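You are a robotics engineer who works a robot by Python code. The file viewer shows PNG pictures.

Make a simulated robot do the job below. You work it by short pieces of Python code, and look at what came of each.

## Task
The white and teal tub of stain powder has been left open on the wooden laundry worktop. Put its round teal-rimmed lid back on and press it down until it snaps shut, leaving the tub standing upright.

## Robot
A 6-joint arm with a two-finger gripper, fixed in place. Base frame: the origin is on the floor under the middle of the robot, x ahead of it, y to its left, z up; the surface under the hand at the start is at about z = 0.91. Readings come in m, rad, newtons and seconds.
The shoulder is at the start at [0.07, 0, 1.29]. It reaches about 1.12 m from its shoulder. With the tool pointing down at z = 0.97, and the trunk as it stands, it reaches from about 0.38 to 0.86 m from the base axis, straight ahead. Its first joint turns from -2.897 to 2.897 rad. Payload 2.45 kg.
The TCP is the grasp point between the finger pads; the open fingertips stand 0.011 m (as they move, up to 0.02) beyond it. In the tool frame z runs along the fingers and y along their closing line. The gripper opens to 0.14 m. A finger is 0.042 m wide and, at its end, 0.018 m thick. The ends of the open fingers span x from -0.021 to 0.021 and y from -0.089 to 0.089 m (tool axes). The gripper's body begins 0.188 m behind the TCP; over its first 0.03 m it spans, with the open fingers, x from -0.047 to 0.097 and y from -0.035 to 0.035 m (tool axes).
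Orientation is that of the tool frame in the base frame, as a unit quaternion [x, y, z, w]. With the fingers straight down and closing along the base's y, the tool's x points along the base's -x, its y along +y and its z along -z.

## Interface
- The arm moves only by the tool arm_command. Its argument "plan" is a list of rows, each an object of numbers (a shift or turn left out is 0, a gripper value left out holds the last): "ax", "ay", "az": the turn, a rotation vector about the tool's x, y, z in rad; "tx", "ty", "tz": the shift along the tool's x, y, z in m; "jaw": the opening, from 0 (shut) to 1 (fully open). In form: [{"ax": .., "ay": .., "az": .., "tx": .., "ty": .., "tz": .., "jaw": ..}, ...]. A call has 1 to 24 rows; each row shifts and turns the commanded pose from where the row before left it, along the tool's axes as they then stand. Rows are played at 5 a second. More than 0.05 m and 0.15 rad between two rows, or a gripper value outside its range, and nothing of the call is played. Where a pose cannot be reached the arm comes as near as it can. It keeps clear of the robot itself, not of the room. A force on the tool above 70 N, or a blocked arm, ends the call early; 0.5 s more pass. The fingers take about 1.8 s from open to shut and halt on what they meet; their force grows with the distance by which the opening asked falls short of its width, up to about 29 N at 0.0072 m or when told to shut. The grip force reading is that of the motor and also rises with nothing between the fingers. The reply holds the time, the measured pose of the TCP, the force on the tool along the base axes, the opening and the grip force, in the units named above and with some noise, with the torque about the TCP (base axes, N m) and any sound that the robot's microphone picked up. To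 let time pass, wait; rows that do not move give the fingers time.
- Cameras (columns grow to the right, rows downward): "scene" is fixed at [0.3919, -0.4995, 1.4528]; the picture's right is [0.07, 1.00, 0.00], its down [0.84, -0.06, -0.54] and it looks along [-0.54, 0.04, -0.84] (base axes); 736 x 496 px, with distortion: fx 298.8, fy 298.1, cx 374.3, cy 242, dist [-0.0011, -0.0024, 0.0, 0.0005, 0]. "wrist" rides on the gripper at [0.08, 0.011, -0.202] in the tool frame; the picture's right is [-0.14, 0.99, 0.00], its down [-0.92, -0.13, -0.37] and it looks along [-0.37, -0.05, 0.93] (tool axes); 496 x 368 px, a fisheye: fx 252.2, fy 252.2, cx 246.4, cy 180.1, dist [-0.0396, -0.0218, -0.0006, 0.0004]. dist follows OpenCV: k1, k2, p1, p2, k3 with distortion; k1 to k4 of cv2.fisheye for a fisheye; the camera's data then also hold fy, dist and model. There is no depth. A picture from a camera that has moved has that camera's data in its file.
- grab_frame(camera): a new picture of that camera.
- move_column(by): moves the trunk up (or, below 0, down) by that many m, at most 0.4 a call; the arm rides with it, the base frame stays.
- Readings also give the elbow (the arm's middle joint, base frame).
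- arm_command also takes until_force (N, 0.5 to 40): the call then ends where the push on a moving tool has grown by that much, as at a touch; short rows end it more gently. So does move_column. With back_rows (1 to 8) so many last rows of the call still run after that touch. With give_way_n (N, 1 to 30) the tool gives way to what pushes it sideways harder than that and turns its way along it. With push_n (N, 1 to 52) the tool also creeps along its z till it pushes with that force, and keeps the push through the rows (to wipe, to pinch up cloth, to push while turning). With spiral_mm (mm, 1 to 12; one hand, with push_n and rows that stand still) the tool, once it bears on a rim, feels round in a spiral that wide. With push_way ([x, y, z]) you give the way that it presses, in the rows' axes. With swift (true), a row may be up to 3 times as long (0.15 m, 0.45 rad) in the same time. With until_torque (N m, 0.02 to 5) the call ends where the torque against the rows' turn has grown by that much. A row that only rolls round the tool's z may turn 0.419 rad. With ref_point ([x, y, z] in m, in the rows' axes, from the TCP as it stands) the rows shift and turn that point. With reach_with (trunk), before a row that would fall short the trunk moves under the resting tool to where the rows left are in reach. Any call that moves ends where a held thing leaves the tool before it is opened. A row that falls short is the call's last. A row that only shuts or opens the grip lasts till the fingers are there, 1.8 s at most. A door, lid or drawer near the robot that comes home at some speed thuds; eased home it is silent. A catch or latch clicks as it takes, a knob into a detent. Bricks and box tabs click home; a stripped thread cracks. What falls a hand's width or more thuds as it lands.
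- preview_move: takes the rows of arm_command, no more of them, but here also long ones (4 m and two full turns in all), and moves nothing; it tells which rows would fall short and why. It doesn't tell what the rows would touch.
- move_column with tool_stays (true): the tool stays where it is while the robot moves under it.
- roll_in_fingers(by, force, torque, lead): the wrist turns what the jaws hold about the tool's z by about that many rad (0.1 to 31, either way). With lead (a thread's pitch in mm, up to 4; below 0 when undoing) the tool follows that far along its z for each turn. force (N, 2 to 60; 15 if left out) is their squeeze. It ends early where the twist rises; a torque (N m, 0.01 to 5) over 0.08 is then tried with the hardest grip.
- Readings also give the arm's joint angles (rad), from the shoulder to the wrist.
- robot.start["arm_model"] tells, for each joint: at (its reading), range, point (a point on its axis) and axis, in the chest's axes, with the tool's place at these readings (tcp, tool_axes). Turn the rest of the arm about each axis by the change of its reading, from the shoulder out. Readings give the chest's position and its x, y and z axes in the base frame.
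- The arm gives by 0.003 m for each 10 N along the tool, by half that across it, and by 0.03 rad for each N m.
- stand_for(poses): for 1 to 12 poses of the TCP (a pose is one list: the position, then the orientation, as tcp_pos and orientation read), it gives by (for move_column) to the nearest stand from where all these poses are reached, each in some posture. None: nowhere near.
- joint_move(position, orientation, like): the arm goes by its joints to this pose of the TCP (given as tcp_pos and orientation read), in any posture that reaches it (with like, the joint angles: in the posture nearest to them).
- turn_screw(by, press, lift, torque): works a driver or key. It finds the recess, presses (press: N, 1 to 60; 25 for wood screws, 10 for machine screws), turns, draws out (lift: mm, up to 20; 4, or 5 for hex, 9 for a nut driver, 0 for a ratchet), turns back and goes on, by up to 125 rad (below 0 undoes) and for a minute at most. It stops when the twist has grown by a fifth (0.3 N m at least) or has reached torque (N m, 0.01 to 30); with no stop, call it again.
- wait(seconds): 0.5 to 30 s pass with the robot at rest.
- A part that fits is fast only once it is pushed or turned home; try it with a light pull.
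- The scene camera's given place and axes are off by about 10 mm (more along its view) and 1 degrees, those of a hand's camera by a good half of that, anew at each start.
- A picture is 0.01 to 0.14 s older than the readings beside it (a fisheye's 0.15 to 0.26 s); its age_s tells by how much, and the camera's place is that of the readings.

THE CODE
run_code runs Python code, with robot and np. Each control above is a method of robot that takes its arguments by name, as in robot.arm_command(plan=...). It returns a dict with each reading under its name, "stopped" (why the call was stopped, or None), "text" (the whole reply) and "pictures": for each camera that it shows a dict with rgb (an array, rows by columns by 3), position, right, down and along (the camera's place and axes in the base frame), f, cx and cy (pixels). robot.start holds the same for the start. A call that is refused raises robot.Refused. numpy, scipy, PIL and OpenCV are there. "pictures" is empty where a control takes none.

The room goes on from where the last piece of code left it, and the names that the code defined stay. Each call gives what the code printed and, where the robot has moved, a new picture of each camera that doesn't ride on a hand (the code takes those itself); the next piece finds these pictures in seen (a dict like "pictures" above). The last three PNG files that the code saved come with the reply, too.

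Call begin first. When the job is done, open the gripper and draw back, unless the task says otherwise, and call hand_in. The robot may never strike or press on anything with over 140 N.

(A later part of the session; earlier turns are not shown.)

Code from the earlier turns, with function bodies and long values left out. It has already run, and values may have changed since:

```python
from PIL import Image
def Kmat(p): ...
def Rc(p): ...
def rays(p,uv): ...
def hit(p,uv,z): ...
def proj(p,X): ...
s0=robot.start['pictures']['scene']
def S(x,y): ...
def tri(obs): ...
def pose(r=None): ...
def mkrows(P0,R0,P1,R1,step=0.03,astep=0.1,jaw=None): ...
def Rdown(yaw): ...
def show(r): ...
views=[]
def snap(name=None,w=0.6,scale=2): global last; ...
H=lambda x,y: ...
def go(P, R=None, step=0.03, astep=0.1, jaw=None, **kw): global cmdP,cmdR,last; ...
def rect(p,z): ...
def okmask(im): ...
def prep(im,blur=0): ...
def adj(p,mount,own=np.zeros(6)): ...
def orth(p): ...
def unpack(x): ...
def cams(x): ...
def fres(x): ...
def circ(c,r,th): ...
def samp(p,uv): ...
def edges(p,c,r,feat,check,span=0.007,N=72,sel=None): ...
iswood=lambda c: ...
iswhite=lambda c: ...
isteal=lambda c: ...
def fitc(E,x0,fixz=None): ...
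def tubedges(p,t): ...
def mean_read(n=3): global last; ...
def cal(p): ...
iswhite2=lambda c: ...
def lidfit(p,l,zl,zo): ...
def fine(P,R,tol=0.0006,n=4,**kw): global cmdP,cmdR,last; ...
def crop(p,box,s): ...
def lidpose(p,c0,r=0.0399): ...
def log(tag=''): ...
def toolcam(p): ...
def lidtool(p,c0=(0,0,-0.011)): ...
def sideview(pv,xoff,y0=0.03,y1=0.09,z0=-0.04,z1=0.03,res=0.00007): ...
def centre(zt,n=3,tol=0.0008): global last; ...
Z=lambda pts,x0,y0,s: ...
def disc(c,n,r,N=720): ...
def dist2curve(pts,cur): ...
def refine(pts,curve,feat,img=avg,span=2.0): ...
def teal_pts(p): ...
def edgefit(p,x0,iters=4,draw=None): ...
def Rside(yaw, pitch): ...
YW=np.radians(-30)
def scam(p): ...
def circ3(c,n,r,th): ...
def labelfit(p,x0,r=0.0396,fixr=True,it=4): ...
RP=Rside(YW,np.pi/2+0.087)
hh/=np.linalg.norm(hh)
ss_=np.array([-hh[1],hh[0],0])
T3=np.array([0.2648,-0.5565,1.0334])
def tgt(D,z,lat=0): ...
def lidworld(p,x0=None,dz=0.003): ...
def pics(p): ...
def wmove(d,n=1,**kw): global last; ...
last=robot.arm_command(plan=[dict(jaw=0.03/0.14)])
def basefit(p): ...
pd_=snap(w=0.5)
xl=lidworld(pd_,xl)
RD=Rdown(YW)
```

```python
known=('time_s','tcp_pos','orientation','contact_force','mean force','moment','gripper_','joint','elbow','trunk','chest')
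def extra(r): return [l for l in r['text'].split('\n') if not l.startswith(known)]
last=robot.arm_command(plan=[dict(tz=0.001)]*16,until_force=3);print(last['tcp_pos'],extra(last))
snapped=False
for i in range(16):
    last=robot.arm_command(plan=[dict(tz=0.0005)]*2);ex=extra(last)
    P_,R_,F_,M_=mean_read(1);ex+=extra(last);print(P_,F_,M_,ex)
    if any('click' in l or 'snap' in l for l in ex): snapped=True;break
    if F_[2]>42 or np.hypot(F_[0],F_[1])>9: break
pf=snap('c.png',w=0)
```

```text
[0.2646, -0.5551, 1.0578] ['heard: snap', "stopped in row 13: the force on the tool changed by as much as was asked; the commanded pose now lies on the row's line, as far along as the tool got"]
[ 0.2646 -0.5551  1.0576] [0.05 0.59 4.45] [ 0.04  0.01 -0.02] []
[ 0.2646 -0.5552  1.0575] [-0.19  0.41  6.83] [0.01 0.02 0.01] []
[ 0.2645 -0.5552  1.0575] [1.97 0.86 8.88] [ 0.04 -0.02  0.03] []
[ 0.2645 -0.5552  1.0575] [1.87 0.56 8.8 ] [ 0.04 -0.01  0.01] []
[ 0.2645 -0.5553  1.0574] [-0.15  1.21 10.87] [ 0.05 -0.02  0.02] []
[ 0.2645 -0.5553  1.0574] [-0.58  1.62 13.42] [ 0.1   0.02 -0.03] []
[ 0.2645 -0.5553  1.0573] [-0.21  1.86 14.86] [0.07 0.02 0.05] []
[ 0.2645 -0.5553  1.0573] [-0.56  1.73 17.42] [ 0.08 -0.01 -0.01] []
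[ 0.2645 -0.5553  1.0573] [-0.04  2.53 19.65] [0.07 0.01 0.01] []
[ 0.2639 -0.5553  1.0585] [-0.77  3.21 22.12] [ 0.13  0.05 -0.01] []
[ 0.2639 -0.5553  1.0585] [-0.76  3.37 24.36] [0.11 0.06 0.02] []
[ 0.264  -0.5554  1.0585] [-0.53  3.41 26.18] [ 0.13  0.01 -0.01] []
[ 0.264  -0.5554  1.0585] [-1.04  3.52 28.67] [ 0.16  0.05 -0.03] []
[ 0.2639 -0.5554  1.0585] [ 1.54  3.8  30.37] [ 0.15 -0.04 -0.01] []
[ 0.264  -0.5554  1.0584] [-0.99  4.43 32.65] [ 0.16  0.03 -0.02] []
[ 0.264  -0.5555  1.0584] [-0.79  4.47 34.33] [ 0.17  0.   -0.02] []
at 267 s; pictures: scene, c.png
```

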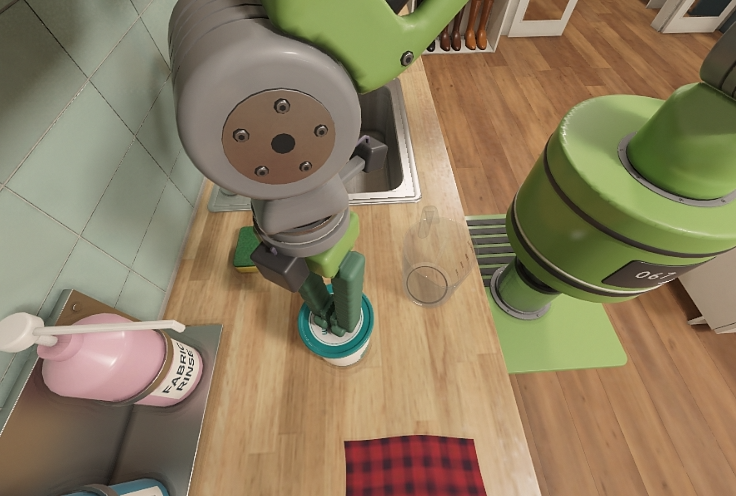

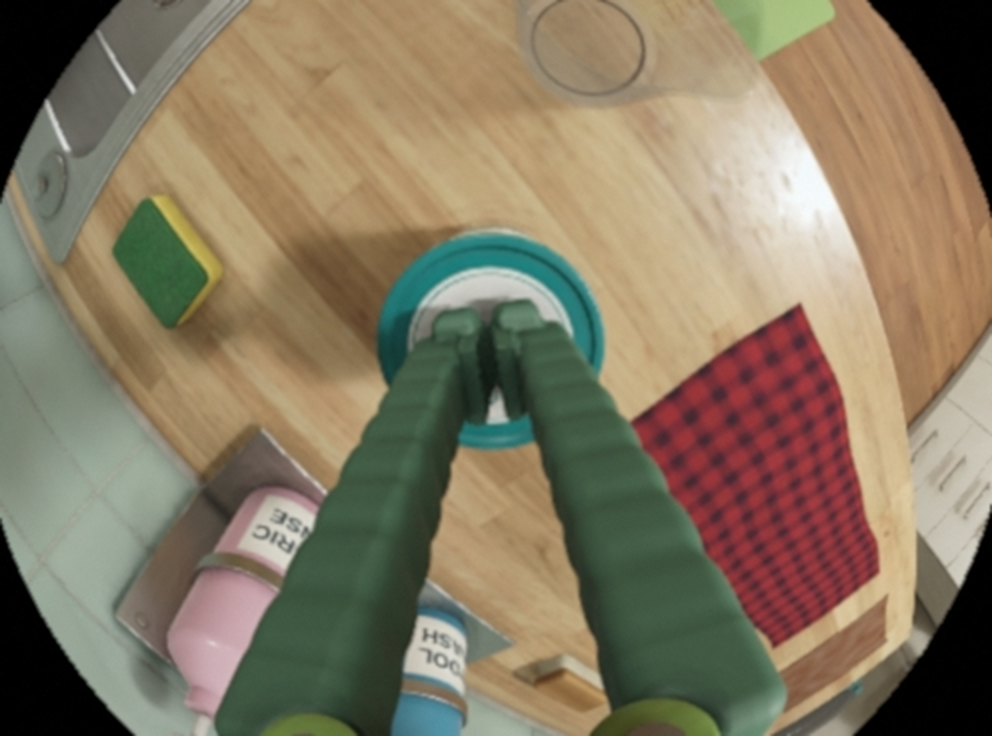

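```python
last=robot.arm_command(plan=[dict(tz=-0.002)]*10+[dict(tz=-0.005)]*4);print(last['tcp_pos'],last['contact_force'],extra(last))
go([0.37,-0.44,1.09],RD,step=0.015);print(extra(last))
go([0.37,-0.44,1.11],RD,jaw=1.0);last=robot.arm_command(plan=[dict(jaw=1.0)])
go([0.36,-0.41,1.06],Rside(YW,np.radians(85)),astep=0.08);print(last['tcp_pos'],extra(last))
pg=snap('c.png',w=1.5);xl=lidworld(pg,xl);print('base',basefit(pg),extra(last));pics(pg)
```

```text
[0.2621, -0.5564, 1.0805] [0.3, 0.1, 1.0] []
[]
[0.3599, -0.4089, 1.0605] []
label rel tub: along 0.0004 lat 0.0005 up 0.0018 | tilt along -0.003 lat -0.003 | err 0.064 n 119 | tcp along -0.1754 lat 0.0090 z 1.0602
base 0.0455 []
at 281 s; pictures: scene, c.png, b.png, a.png
```

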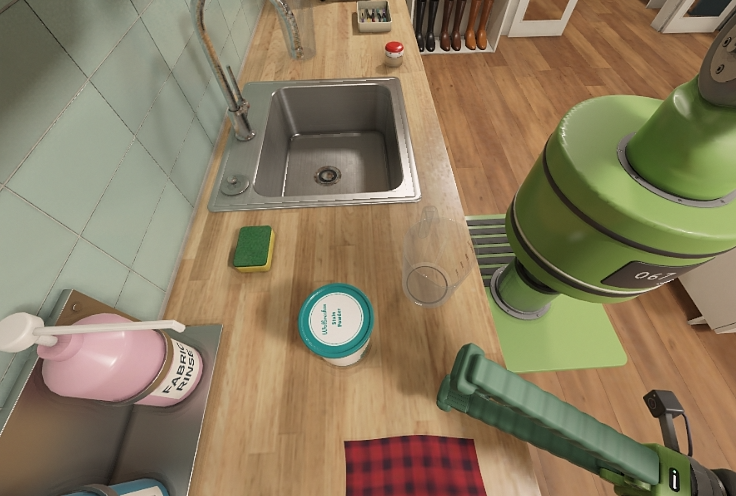

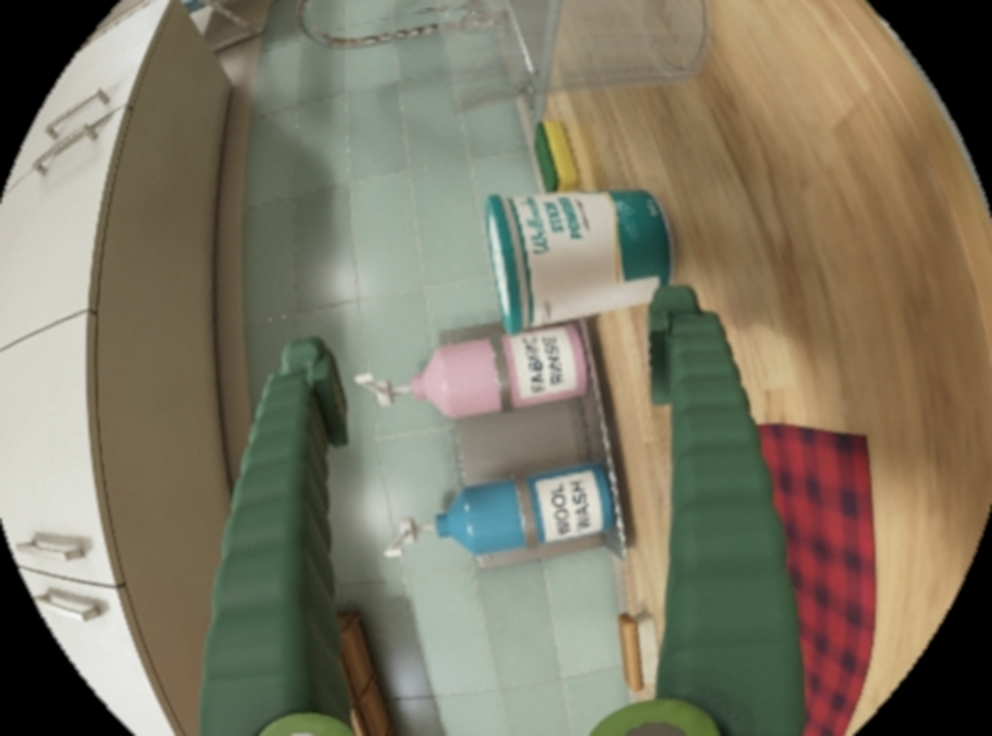

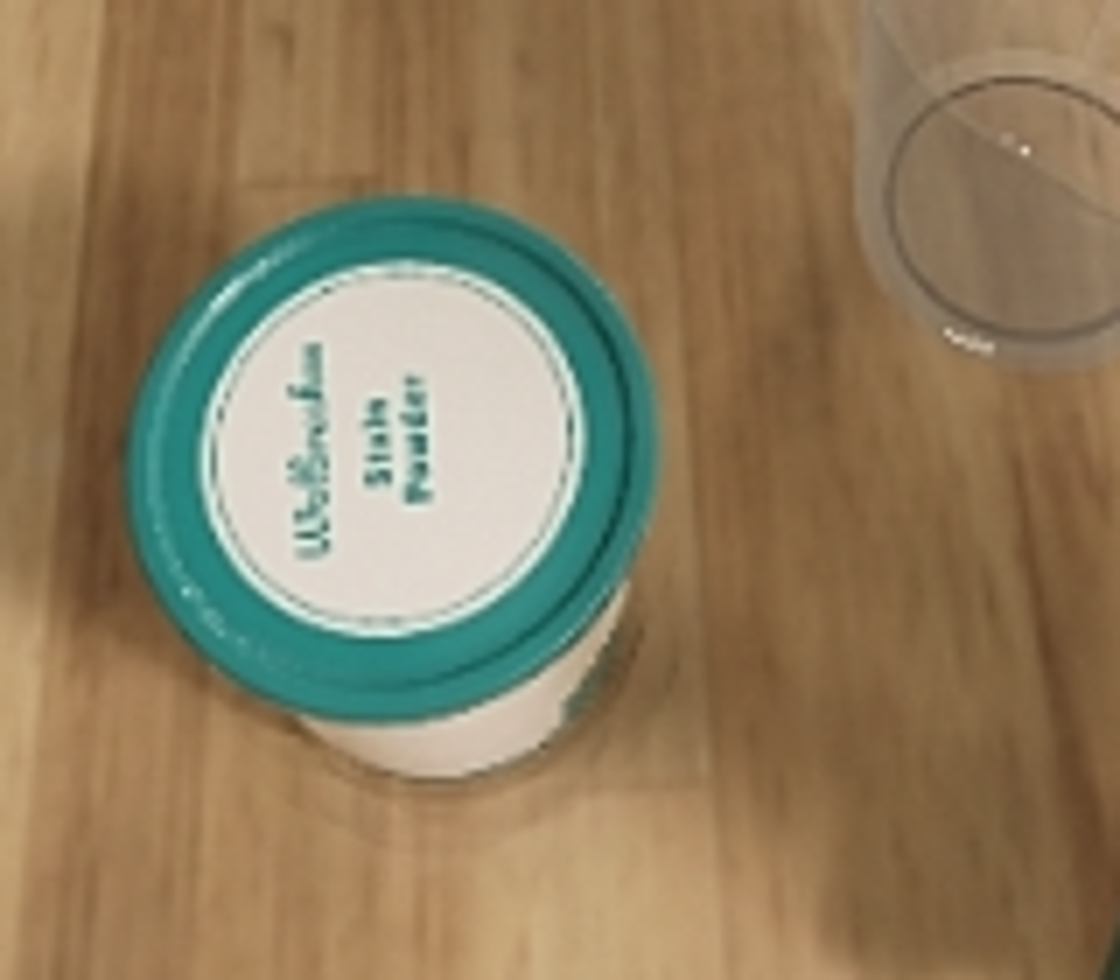

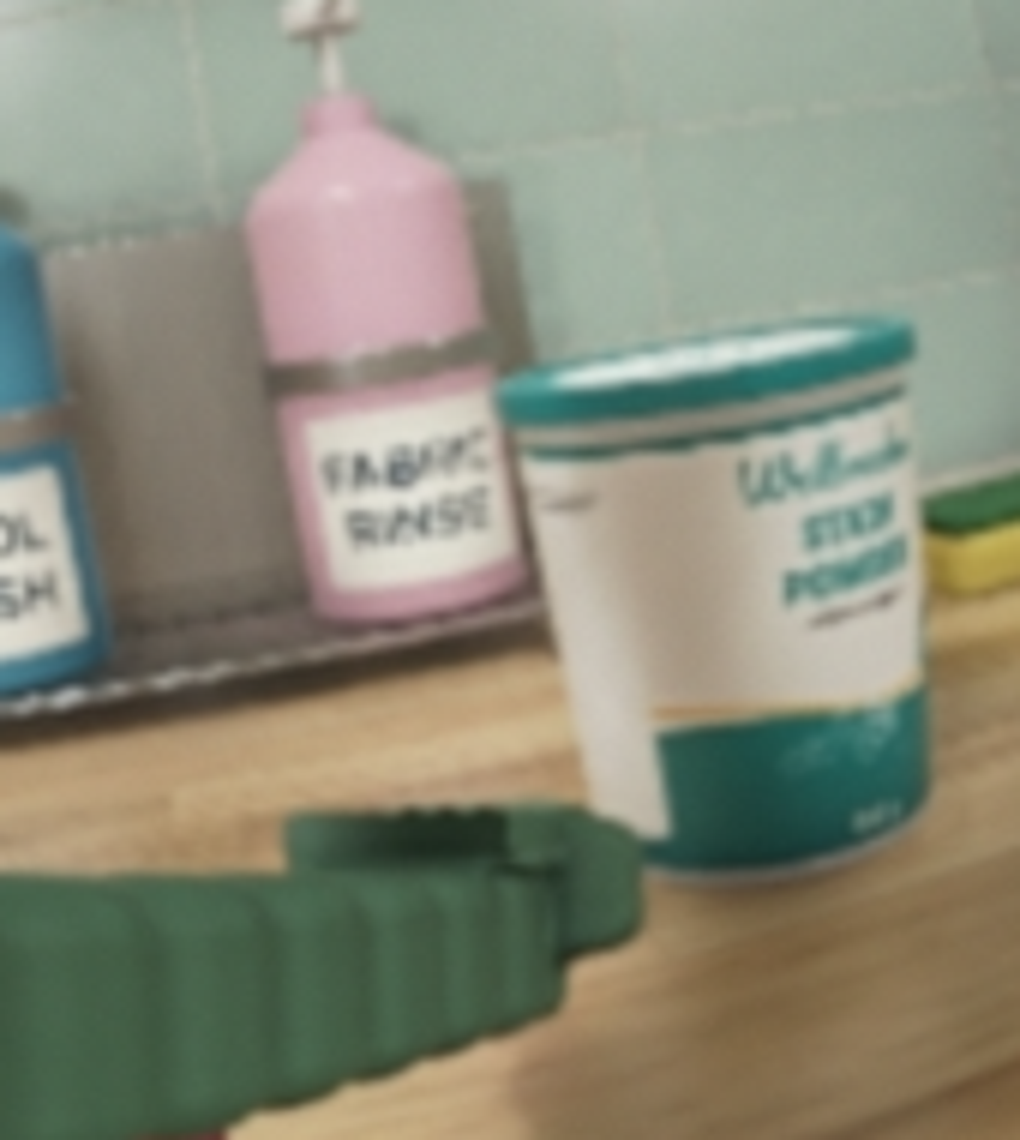

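```python
go([0.40,-0.38,1.16],Rside(YW,np.radians(60)),astep=0.08)
ph=snap(w=2);print(last['tcp_pos'],last['gripper_width'],extra(last));xl=lidworld(ph,xl)
Image.fromarray(np.hstack([s0['rgb'],ph['scene']['rgb']])).save('a.png')
```

```text
[0.4016, -0.3795, 1.1612] 0.14 []
label rel tub: along 0.0005 lat 0.0004 up 0.0016 | tilt along -0.003 lat -0.003 | err 0.072 n 119 | tcp along -0.2217 lat 0.0300 z 1.1612
at 285 s; pictures: scene, a.png
```

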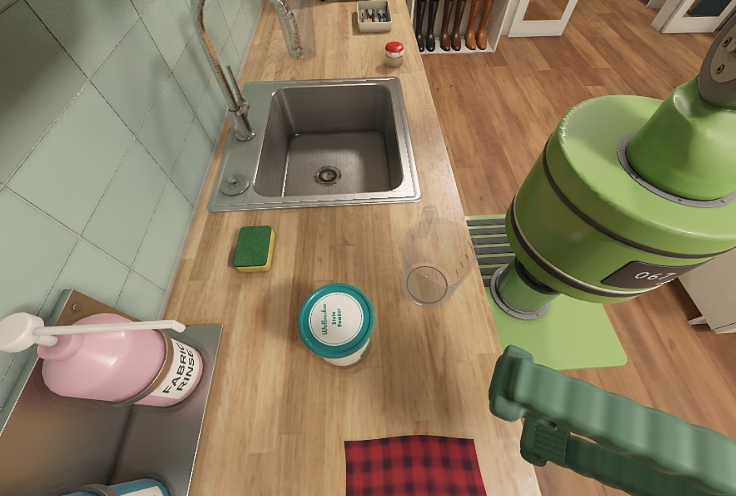

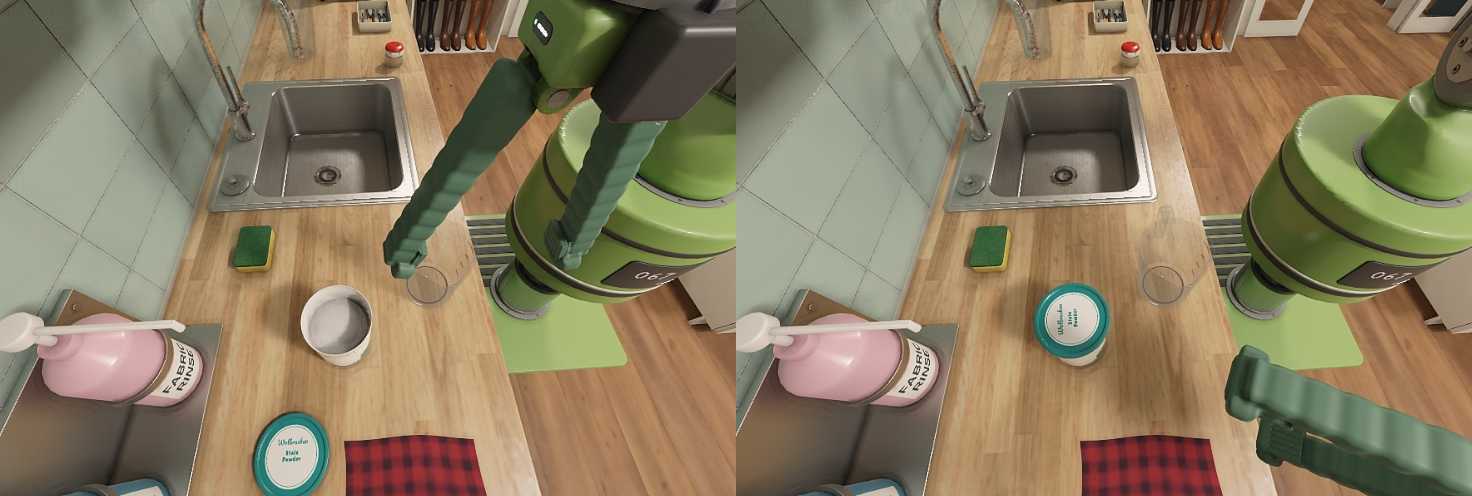

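Request:
hand_in()

```text
Handed in.
```

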